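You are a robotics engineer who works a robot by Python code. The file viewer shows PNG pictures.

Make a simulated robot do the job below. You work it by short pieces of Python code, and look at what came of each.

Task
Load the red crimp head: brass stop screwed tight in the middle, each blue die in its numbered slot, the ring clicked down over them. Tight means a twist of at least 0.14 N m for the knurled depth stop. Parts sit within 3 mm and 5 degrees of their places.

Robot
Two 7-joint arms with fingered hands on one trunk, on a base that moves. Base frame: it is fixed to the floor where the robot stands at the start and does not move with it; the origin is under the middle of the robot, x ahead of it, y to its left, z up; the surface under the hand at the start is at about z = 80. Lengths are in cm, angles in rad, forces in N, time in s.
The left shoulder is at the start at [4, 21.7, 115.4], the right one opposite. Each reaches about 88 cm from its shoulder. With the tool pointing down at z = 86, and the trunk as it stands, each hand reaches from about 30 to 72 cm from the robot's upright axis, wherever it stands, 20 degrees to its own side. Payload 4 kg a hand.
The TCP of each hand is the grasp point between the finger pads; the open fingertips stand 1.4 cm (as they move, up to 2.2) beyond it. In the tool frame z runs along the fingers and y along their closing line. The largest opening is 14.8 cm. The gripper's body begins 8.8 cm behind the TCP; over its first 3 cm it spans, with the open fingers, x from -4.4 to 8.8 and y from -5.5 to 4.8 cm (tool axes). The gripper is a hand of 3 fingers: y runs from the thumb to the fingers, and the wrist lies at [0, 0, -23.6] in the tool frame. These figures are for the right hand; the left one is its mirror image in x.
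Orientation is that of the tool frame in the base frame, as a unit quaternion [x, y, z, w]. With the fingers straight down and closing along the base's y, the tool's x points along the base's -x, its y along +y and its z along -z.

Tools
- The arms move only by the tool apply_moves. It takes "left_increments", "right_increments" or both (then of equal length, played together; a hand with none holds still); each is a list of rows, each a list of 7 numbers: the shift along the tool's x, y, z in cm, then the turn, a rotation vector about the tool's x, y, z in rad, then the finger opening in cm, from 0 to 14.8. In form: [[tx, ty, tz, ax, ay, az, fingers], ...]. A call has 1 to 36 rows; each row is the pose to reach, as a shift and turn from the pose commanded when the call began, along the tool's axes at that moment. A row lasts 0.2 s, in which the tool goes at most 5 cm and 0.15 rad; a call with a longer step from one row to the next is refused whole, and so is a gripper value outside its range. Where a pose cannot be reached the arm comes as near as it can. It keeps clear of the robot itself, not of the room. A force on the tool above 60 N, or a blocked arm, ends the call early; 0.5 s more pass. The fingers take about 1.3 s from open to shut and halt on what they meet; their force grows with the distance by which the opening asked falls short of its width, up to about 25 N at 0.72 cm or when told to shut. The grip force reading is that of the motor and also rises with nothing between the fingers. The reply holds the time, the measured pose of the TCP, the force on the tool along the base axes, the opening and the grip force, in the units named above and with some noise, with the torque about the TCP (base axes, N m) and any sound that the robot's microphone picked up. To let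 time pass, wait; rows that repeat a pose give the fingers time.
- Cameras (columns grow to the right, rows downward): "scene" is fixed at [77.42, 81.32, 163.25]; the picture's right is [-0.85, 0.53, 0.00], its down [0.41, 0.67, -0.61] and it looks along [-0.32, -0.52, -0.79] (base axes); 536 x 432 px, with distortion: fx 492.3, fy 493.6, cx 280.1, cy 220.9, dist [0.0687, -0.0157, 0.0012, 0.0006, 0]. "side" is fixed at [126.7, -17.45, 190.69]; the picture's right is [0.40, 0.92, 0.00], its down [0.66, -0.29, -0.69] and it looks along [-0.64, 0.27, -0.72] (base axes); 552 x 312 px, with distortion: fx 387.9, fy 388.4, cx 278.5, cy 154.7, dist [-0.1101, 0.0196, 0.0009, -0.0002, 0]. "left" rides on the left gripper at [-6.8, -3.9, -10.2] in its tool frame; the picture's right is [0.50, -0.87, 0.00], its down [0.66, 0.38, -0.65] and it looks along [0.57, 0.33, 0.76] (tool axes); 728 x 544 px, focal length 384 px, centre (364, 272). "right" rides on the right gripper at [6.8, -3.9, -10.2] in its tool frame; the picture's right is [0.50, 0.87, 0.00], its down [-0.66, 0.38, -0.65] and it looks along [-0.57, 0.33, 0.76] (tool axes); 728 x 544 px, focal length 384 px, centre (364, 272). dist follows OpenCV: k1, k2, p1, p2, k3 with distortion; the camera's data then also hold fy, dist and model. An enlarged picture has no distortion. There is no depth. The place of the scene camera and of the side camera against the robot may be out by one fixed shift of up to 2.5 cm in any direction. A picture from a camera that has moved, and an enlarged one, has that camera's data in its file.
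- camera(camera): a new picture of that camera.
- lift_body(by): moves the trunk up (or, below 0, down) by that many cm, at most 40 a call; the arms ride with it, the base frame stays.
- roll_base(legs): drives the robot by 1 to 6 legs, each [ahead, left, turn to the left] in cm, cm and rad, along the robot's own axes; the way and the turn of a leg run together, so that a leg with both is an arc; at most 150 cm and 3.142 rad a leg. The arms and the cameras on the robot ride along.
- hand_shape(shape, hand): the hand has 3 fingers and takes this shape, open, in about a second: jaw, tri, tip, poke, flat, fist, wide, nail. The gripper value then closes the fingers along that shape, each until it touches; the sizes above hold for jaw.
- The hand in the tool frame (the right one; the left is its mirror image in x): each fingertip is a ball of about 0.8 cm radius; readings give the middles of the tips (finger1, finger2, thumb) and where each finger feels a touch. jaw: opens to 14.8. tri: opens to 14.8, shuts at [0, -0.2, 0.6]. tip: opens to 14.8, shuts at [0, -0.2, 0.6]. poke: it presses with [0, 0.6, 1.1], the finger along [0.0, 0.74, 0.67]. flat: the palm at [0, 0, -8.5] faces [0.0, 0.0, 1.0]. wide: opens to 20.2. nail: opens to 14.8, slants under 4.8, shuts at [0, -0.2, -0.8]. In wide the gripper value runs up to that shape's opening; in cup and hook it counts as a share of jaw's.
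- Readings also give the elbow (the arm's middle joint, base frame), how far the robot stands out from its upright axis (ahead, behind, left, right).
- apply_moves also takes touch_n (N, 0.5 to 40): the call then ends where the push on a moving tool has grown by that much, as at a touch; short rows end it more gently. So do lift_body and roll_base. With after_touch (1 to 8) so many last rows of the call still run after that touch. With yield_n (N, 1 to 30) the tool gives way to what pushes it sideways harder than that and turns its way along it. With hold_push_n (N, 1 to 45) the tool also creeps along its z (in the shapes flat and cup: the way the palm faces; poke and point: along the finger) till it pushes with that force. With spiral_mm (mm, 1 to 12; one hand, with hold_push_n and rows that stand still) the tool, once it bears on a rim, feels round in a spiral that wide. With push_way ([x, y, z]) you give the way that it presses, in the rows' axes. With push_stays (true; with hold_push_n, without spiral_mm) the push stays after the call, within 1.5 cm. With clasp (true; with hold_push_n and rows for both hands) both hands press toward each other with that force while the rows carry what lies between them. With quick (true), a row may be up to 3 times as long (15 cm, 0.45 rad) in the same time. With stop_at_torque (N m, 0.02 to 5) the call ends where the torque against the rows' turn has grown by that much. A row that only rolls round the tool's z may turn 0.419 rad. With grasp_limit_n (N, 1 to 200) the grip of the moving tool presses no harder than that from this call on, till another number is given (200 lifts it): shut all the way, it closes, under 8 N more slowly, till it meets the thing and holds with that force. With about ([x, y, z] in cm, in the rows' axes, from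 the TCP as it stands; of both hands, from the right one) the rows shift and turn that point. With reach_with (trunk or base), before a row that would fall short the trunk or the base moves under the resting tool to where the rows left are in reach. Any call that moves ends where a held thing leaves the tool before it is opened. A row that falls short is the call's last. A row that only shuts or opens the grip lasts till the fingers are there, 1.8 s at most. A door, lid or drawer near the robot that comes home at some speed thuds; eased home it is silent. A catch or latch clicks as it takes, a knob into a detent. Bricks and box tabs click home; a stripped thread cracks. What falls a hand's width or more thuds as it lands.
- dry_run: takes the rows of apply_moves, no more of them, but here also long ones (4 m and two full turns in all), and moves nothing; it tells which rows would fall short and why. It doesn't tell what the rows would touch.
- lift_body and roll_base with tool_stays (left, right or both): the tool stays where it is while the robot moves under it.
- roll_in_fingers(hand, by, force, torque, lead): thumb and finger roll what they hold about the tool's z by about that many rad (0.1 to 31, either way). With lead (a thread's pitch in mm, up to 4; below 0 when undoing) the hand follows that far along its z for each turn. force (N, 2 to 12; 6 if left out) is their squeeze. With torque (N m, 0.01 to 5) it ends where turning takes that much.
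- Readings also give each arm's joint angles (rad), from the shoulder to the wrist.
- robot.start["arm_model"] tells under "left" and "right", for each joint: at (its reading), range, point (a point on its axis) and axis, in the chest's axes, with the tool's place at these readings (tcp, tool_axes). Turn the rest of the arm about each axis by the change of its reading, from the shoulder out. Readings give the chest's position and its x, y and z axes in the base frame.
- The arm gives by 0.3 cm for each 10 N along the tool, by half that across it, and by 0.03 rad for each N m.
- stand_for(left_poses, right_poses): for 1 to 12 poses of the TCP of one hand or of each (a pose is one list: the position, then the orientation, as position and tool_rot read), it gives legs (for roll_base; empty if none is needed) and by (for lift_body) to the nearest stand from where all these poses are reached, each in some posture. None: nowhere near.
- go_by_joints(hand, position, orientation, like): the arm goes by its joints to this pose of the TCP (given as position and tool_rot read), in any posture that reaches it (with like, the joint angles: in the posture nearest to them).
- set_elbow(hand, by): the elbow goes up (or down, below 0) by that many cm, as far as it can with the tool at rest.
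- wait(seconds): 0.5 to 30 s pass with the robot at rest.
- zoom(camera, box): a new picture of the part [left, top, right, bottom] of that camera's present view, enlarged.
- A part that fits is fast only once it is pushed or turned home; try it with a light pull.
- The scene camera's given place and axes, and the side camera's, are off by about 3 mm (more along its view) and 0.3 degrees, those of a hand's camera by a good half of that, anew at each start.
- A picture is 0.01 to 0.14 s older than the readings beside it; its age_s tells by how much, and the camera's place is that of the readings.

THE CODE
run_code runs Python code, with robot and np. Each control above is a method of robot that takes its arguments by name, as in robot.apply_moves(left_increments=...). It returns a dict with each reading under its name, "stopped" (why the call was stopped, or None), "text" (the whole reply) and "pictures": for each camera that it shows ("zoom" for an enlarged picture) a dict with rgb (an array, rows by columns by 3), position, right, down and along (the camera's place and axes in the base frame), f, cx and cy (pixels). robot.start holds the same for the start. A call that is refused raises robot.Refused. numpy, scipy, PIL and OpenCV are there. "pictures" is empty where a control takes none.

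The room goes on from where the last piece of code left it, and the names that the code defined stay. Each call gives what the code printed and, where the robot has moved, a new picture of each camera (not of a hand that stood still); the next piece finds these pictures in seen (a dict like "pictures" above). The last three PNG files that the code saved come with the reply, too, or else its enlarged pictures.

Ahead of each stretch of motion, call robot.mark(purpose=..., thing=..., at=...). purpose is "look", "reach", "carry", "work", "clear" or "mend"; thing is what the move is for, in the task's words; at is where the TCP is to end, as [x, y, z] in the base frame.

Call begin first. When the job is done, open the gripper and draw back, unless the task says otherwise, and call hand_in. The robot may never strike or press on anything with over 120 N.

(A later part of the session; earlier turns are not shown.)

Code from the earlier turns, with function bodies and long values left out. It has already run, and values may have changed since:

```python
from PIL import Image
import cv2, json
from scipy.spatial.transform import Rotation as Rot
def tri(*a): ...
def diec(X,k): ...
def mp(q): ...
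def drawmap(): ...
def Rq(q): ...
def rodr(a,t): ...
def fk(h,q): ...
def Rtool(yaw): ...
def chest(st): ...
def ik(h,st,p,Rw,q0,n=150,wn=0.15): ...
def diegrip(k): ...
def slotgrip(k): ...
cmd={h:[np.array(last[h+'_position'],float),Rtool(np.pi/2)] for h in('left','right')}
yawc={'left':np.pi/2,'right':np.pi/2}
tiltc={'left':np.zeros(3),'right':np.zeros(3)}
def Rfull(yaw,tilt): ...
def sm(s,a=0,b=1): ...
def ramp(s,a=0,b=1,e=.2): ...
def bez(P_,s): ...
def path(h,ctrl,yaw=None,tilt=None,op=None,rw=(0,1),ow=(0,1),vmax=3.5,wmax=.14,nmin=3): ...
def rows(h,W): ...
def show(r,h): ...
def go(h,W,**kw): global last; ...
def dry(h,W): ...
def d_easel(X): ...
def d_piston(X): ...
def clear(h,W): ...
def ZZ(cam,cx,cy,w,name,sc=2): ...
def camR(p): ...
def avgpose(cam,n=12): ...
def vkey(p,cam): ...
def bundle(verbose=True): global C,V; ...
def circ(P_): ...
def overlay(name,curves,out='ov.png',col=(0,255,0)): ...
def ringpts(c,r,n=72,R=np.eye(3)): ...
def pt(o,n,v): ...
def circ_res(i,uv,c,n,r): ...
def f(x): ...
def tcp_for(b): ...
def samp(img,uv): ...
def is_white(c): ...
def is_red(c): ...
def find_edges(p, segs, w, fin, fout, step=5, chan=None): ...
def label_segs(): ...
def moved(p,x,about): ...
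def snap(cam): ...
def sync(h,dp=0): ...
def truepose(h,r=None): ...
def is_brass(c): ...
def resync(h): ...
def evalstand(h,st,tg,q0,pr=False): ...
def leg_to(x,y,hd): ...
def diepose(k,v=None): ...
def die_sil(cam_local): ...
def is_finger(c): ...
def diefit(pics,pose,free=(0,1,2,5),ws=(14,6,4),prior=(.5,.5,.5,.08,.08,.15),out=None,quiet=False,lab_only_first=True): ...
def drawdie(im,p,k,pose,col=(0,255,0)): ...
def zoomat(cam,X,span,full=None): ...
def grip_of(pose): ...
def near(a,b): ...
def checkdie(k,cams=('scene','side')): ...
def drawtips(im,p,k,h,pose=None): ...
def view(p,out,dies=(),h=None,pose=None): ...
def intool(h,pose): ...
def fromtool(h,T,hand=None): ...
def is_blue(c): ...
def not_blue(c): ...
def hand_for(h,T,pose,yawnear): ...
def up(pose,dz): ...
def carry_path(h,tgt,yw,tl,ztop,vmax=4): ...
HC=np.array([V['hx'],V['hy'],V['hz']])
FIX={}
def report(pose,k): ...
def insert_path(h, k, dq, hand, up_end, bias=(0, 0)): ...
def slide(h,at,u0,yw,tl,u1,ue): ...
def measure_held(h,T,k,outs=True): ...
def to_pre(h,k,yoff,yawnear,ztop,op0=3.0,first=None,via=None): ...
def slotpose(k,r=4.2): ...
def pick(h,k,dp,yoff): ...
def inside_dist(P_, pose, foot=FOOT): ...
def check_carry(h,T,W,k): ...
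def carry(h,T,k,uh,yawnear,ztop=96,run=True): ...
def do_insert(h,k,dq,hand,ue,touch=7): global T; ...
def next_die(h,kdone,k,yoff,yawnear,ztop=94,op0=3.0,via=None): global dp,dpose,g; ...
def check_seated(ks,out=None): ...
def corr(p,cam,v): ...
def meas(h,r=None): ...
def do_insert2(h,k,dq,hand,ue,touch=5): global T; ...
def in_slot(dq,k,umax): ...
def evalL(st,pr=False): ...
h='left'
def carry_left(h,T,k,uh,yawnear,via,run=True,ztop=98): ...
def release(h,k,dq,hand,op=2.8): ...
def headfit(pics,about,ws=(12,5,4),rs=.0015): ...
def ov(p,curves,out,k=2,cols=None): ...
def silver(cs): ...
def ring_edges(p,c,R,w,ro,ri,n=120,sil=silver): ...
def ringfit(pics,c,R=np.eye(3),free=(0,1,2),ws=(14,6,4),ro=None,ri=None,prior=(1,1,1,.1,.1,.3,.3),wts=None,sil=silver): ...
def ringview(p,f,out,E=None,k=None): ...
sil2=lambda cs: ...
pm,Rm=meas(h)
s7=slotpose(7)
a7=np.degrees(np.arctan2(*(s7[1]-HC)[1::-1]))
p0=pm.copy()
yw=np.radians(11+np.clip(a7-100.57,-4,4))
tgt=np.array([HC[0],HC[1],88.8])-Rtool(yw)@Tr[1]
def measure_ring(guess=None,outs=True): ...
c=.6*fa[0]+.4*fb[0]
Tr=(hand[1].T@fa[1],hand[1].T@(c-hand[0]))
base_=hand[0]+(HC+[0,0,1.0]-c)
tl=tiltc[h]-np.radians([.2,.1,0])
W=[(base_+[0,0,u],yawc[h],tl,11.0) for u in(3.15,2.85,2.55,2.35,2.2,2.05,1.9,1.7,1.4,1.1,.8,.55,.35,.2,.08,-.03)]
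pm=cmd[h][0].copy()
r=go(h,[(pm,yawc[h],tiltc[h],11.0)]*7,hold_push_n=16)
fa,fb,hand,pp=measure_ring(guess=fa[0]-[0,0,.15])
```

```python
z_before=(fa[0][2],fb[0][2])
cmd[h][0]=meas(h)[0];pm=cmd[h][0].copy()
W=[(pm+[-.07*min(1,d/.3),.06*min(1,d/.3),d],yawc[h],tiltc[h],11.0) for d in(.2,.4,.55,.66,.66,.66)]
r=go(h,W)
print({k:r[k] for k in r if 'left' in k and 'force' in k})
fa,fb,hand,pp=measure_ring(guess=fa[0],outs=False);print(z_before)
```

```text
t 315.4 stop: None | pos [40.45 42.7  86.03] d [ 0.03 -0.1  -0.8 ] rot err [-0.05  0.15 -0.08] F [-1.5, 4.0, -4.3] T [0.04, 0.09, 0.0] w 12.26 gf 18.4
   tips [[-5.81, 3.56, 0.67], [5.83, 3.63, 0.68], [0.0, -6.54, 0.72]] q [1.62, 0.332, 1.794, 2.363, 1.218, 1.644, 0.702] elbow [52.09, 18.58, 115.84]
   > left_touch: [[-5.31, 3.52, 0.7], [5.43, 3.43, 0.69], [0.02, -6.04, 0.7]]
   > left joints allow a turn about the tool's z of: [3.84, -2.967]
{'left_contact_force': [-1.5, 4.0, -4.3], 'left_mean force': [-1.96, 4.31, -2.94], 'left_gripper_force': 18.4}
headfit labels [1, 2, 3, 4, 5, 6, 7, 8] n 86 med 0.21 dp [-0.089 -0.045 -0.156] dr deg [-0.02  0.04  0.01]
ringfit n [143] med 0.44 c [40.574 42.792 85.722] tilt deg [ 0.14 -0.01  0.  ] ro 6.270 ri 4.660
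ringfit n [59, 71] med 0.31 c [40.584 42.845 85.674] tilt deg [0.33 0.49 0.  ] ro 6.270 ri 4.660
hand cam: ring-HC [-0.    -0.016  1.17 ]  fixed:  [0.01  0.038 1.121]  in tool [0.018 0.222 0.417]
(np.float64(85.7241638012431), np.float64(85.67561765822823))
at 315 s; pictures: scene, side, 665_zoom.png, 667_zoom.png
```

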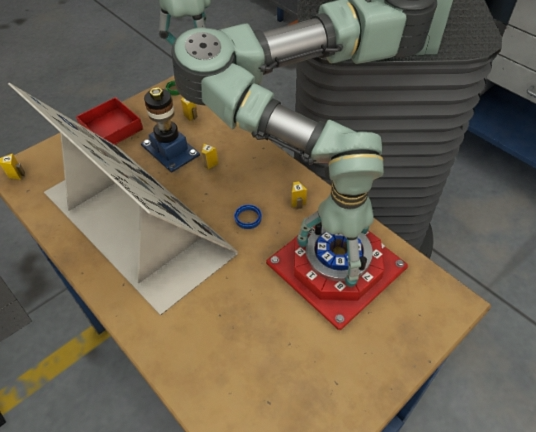

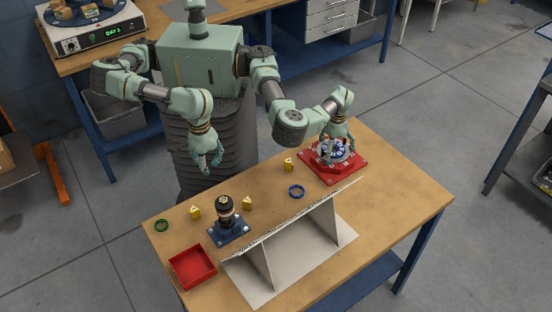

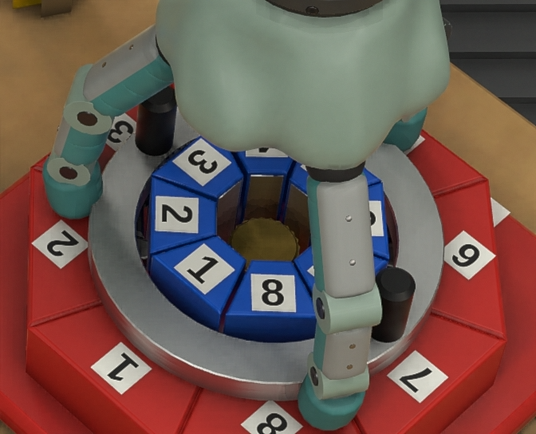

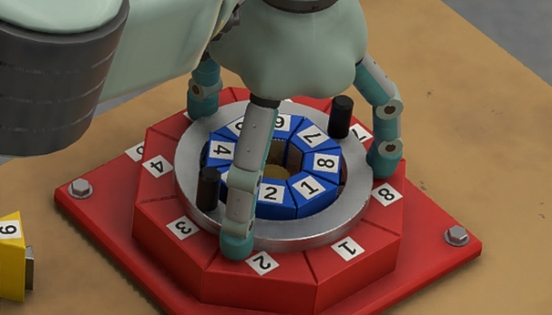

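```python
cmd[h][0]=meas(h)[0];pm=cmd[h][0].copy()
W=[(pm+[-.03,.06,d],yawc[h],tiltc[h],11.0) for d in(.12,.12,.12,.12)]
r=go(h,W)
print({k:r[k] for k in r if 'left' in k and 'force' in k})
fa,fb,hand,pp=measure_ring(guess=fa[0],outs=False);print(z_before)
pz=moved(zoomat('side',HC+[4,-1,.5],12),FIX['side'],HC);ov(pz,[],'r1.png')
```

```text
t 316.3 stop: None | pos [40.48 42.72 86.05] d [ 0.06 -0.11 -0.37] rot err [-0.14  0.23  0.01] F [-3.0, 1.0, -5.8] T [0.03, 0.11, 0.01] w 12.25 gf 17.8
   tips [[-5.81, 3.56, 0.67], [5.83, 3.63, 0.68], [0.0, -6.54, 0.72]] q [1.62, 0.333, 1.792, 2.36, 1.215, 1.644, 0.705] elbow [52.09, 18.58, 115.84]
   > left_touch: [[-5.36, 3.41, 0.68], [5.42, 3.35, 0.7], [0.03, -6.01, 0.77]]
   > left joints allow a turn about the tool's z of: [3.84, -2.967]
{'left_contact_force': [-3.0, 1.0, -5.8], 'left_mean force': [-3.41, 1.8, -6.6], 'left_gripper_force': 17.8}
headfit labels [1, 2, 3, 4, 5, 6, 7, 8] n 84 med 0.22 dp [-0.094 -0.042 -0.159] dr deg [-0.01  0.04  0.01]
ringfit n [142] med 0.42 c [40.577 42.792 85.724] tilt deg [0.13 0.05 0.  ] ro 6.270 ri 4.660
ringfit n [57, 73] med 0.30 c [40.585 42.845 85.673] tilt deg [0.36 0.48 0.  ] ro 6.270 ri 4.660
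hand cam: ring-HC [ 0.002 -0.015  1.172]  fixed:  [0.011 0.037 1.12 ]  in tool [0.003 0.201 0.437]
(np.float64(85.7241638012431), np.float64(85.67561765822823))
at 316 s; pictures: scene, side, r1.png
```

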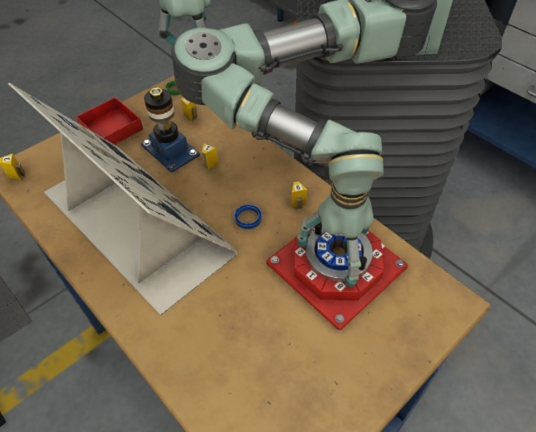

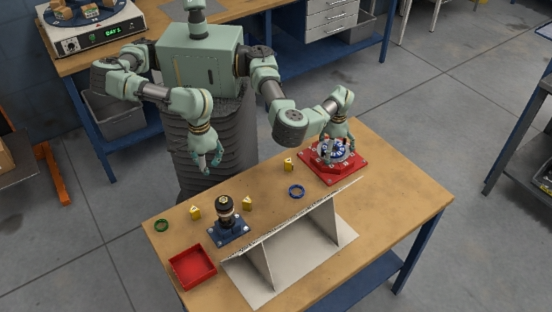

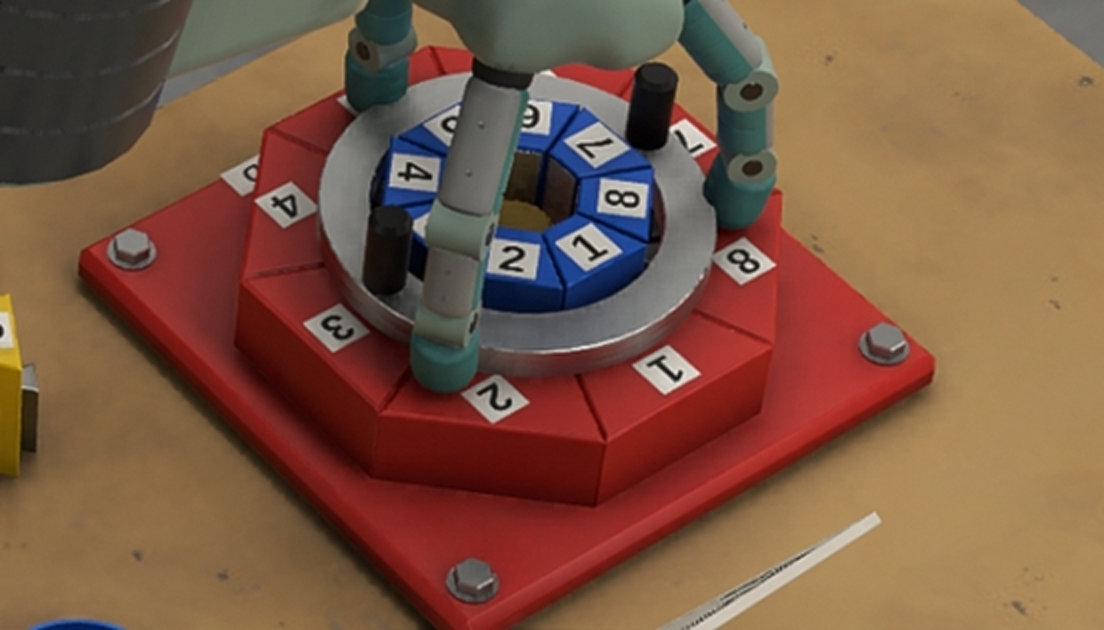

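```python
cmd[h][0]=meas(h)[0];p0=cmd[h][0].copy()
end=np.array([38.5,53,104.])
W1=[(p0,yawc[h],tiltc[h],14.5)]
W2=path(h,[p0+[0,0,9],p0+[0,0,15],end],op=14.5,vmax=3.0)
W=W1+[(p,y,t,14.5) for p,y,t,o in W2]
for w in W:print(np.round(w[0],1))
d=dry(h,W)
if 'every row is in reach' in d['text']:
    robot.mark(purpose='clear',thing='the ring',at=[float(v) for v in end])
    r=go(h,W)
    check_seated(range(1,9))
    ps=moved(zoomat('scene',HC+[0,0,2],19),FIX['scene'],HC);pd=moved(zoomat('side',HC+[0,0,2],24),FIX['side'],HC)
    fb=ringfit([ps,pd],fb[0],free=(0,1,2,3,4),ws=(8,5,4));print((fb[0]-HC).round(3))
    ov(ps,[],'r1.png');ov(pd,[],'r2.png')
```

```text
[40.5 42.8 86.3]
[40.5 42.8 86.8]
[40.5 42.8 88.4]
[40.5 42.8 90.8]
[40.4 43.1 93.7]
[40.3 43.6 96.3]
[40.1 44.6 98.6]
[ 39.8  46.2 100.6]
[ 39.4  48.5 102.3]
[ 38.9  50.8 103.3]
[ 38.6  52.4 103.8]
[ 38.5  53.  104. ]
every row is in reach
left fingertips at the last pose, as now bent (base frame): [[43.2, 48.0, 103.2], [40.8, 59.3, 103.2], [32.1, 51.5, 103.2]]
t 320.8 stop: None | pos [ 38.42  52.76 104.  ] d [-0.08 -0.24  0.  ] rot err [-0.14  0.23  0.01] F [-0.4, 0.0, -0.1] T [0.0, -0.02, -0.03] w 14.45 gf 0.1
   tips [[-6.93, 3.99, 0.54], [7.02, 3.98, 0.6], [0.0, -7.96, 0.55]] q [2.112, 0.503, 1.237, 2.066, 0.621, 1.677, 0.782] elbow [48.59, 27.13, 131.3]
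   > left joints allow a turn about the tool's z of: [4.887, -3.142]
1 in slot frame: tenon foot (f,l,up) [ 0.108  0.079 -0.029] top [ 0.032  0.026 -0.025] rot deg [ 0.56 -0.87 -0.7 ]
2 in slot frame: tenon foot (f,l,up) [ 0.09   0.065 -0.014] top [ 0.075 -0.021 -0.013] rot deg [ 0.89 -0.16 -1.48]
3 in slot frame: tenon foot (f,l,up) [0.028 0.061 0.01 ] top [ 0.082 -0.022  0.005] rot deg [0.97 0.61 0.14]
4 in slot frame: tenon foot (f,l,up) [-0.08  -0.088  0.019] top [-0.007  0.008  0.012] rot deg [-1.01  0.86  1.17]
5 in slot frame: tenon foot (f,l,up) [ 0.073 -0.045  0.024] top [0.143 0.024 0.018] rot deg [-0.67  0.82  1.53]
6 in slot frame: tenon foot (f,l,up) [-0.086 -0.062  0.055] top [ 0.083 -0.002  0.04 ] rot deg [-0.71  1.93 -0.25]
7 in slot frame: tenon foot (f,l,up) [ 0.158 -0.1   -0.024] top [ 0.092 -0.018 -0.021] rot deg [-0.92 -0.75  0.39]
8 in slot frame: tenon foot (f,l,up) [ 0.128 -0.075 -0.016] top [ 0.076 -0.005 -0.013] rot deg [-0.85 -0.59 -0.76]
ringfit n [152, 163] med 0.30 c [40.588 42.828 85.706] tilt deg [-0.22  0.48  0.  ] ro 6.270 ri 4.660
[0.014 0.021 1.154]
at 321 s; pictures: scene, left, side, r1.png, r2.png
```

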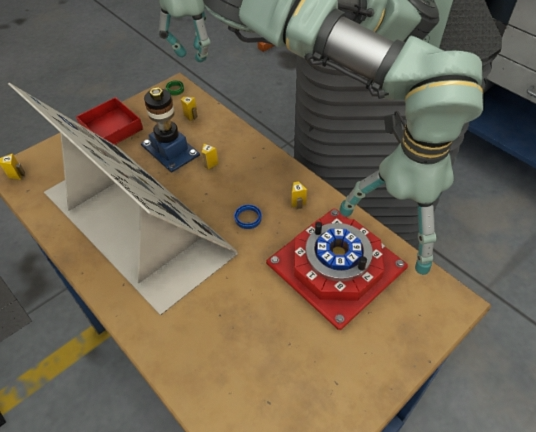

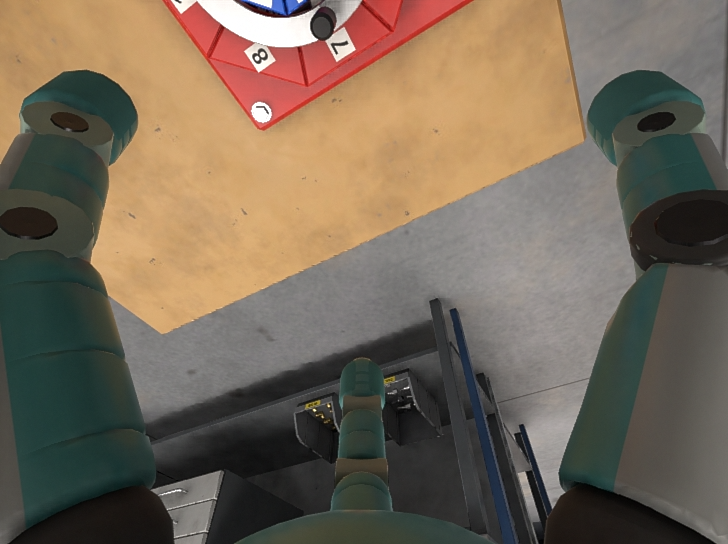

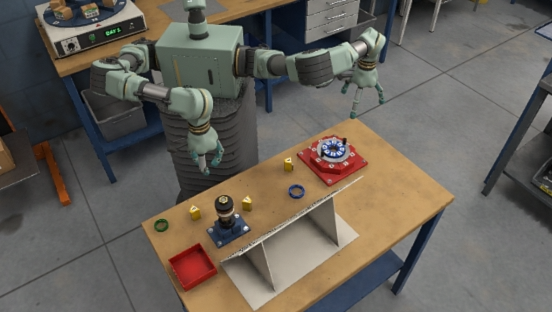

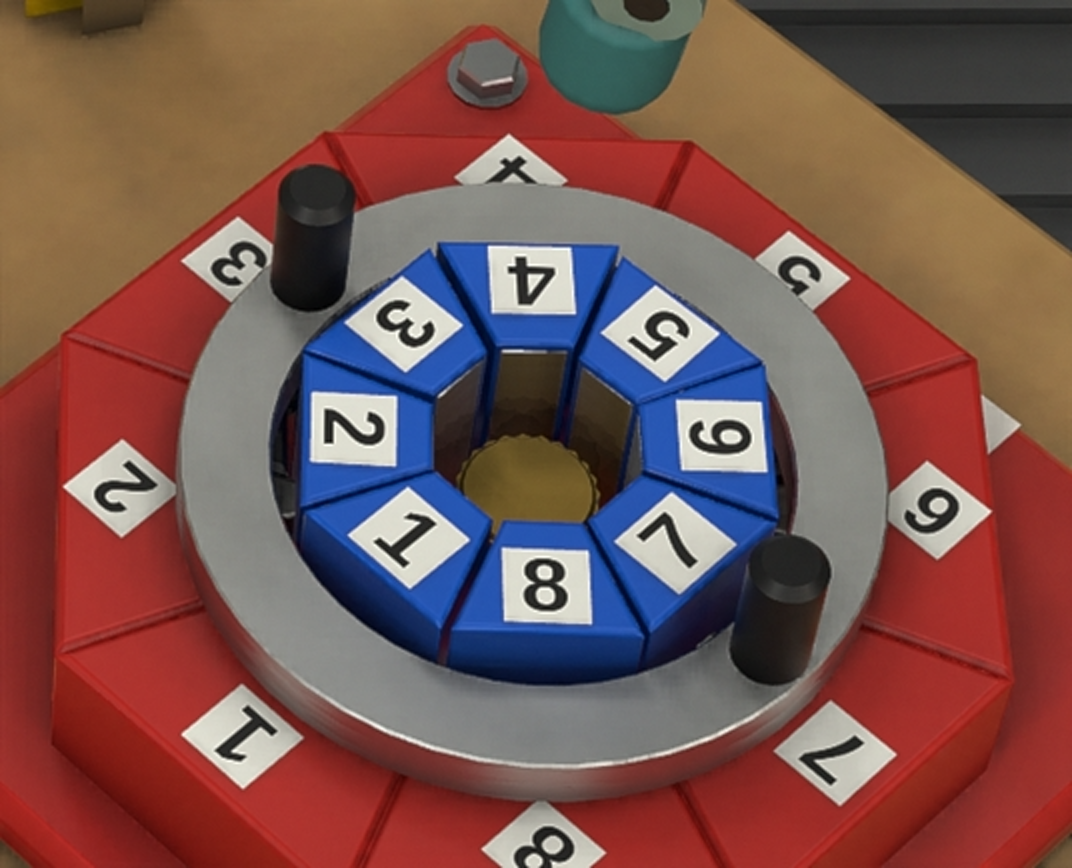

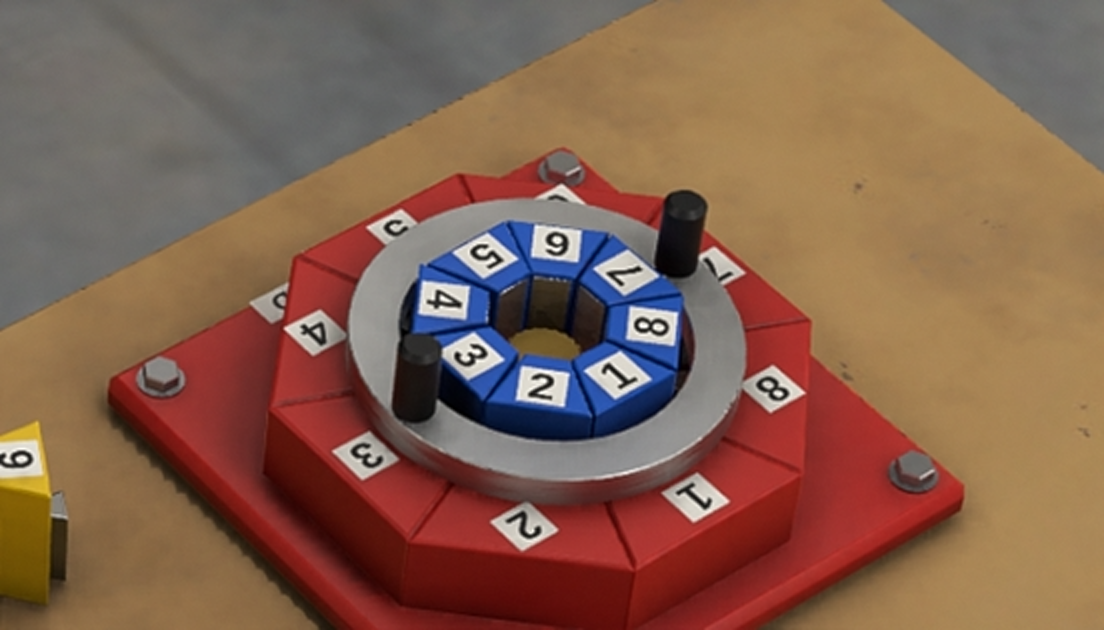

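```python
for cam,out in(('scene','r1.png'),('side','r2.png')):
    a=np.asarray(robot.start['pictures'][cam]['rgb']).astype(np.uint8);b=np.asarray(robot.camera(camera=cam)['pictures'][cam]['rgb']).astype(np.uint8)
    if cam=='side':a=a[110:312,120:470];b=b[110:312,120:470];im=np.vstack([a,b]);k=2.6
    else:im=np.hstack([a,b]);k=1.5
    Image.fromarray(cv2.resize(im,None,fx=k,fy=k,interpolation=cv2.INTER_CUBIC)).save(out)
```

```text
at 321 s; pictures: r1.png, r2.png
```

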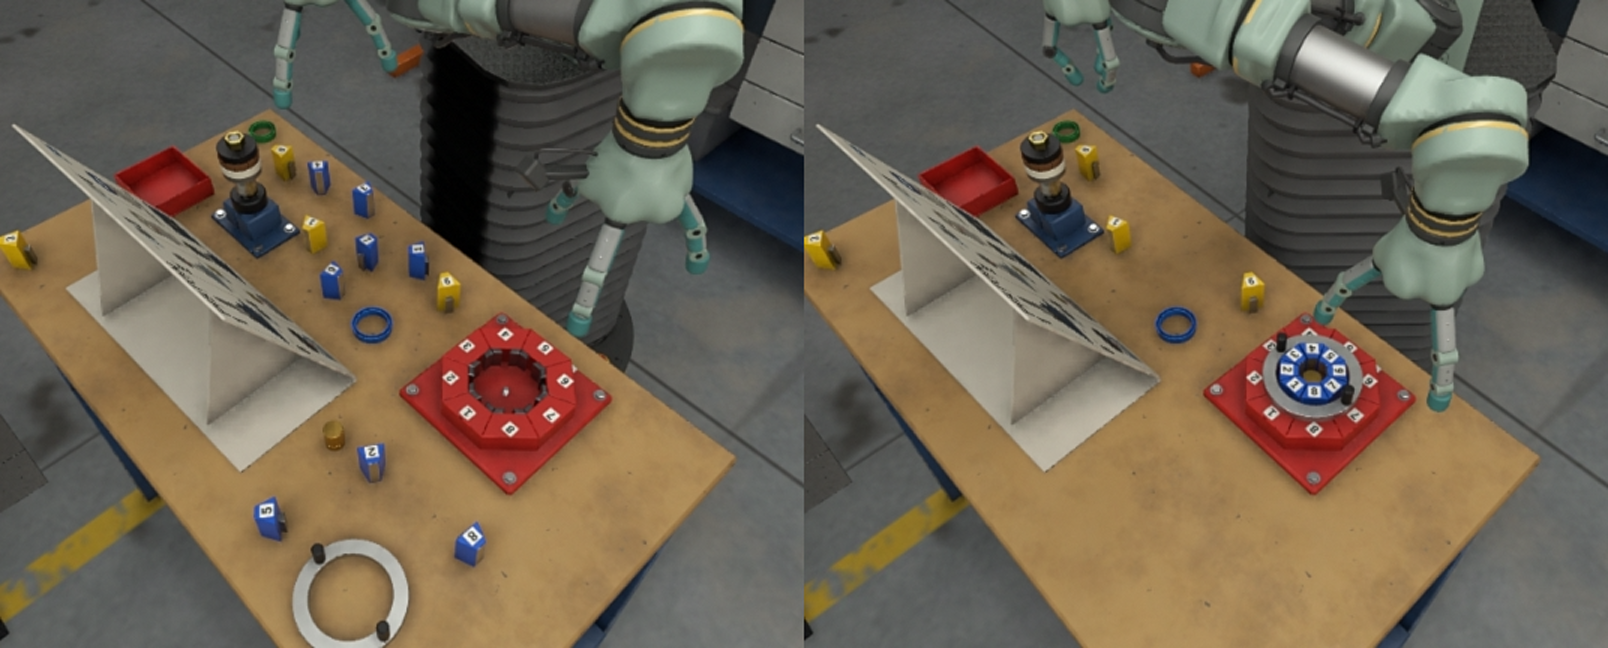

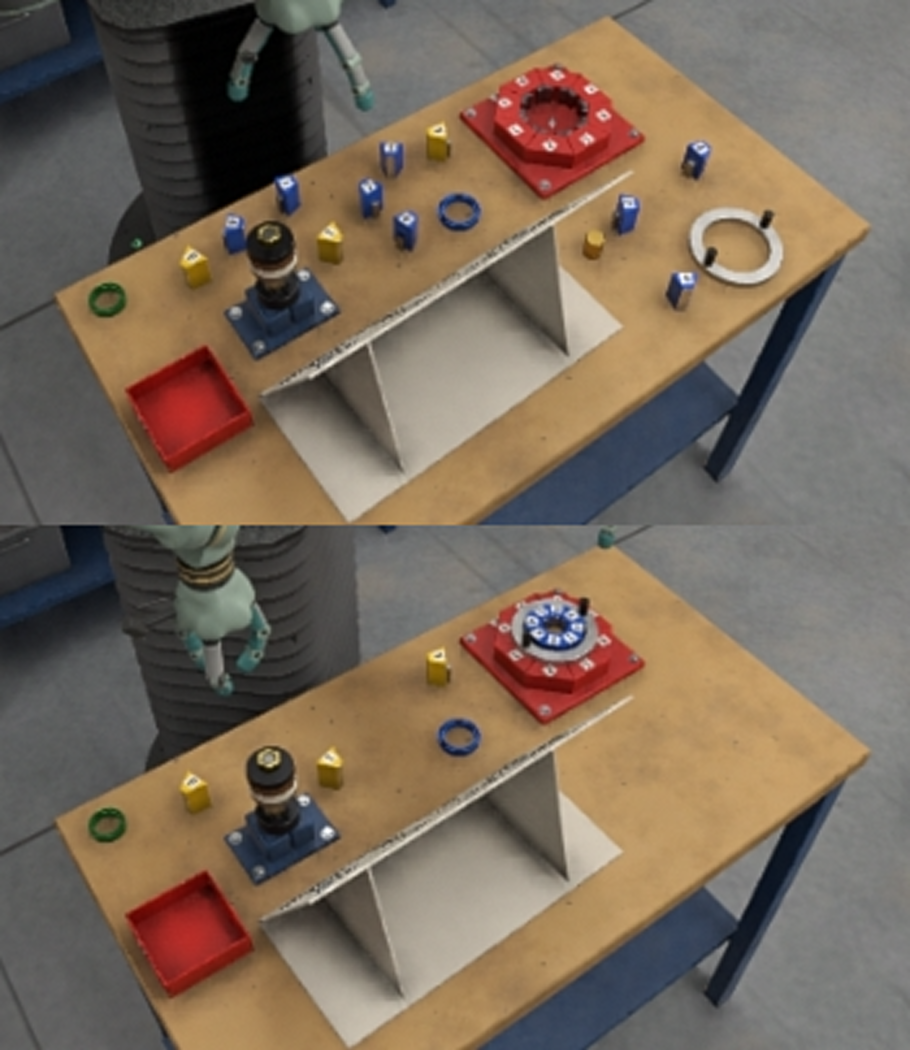

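Request:
hand_in()

```text
Handed in.
```

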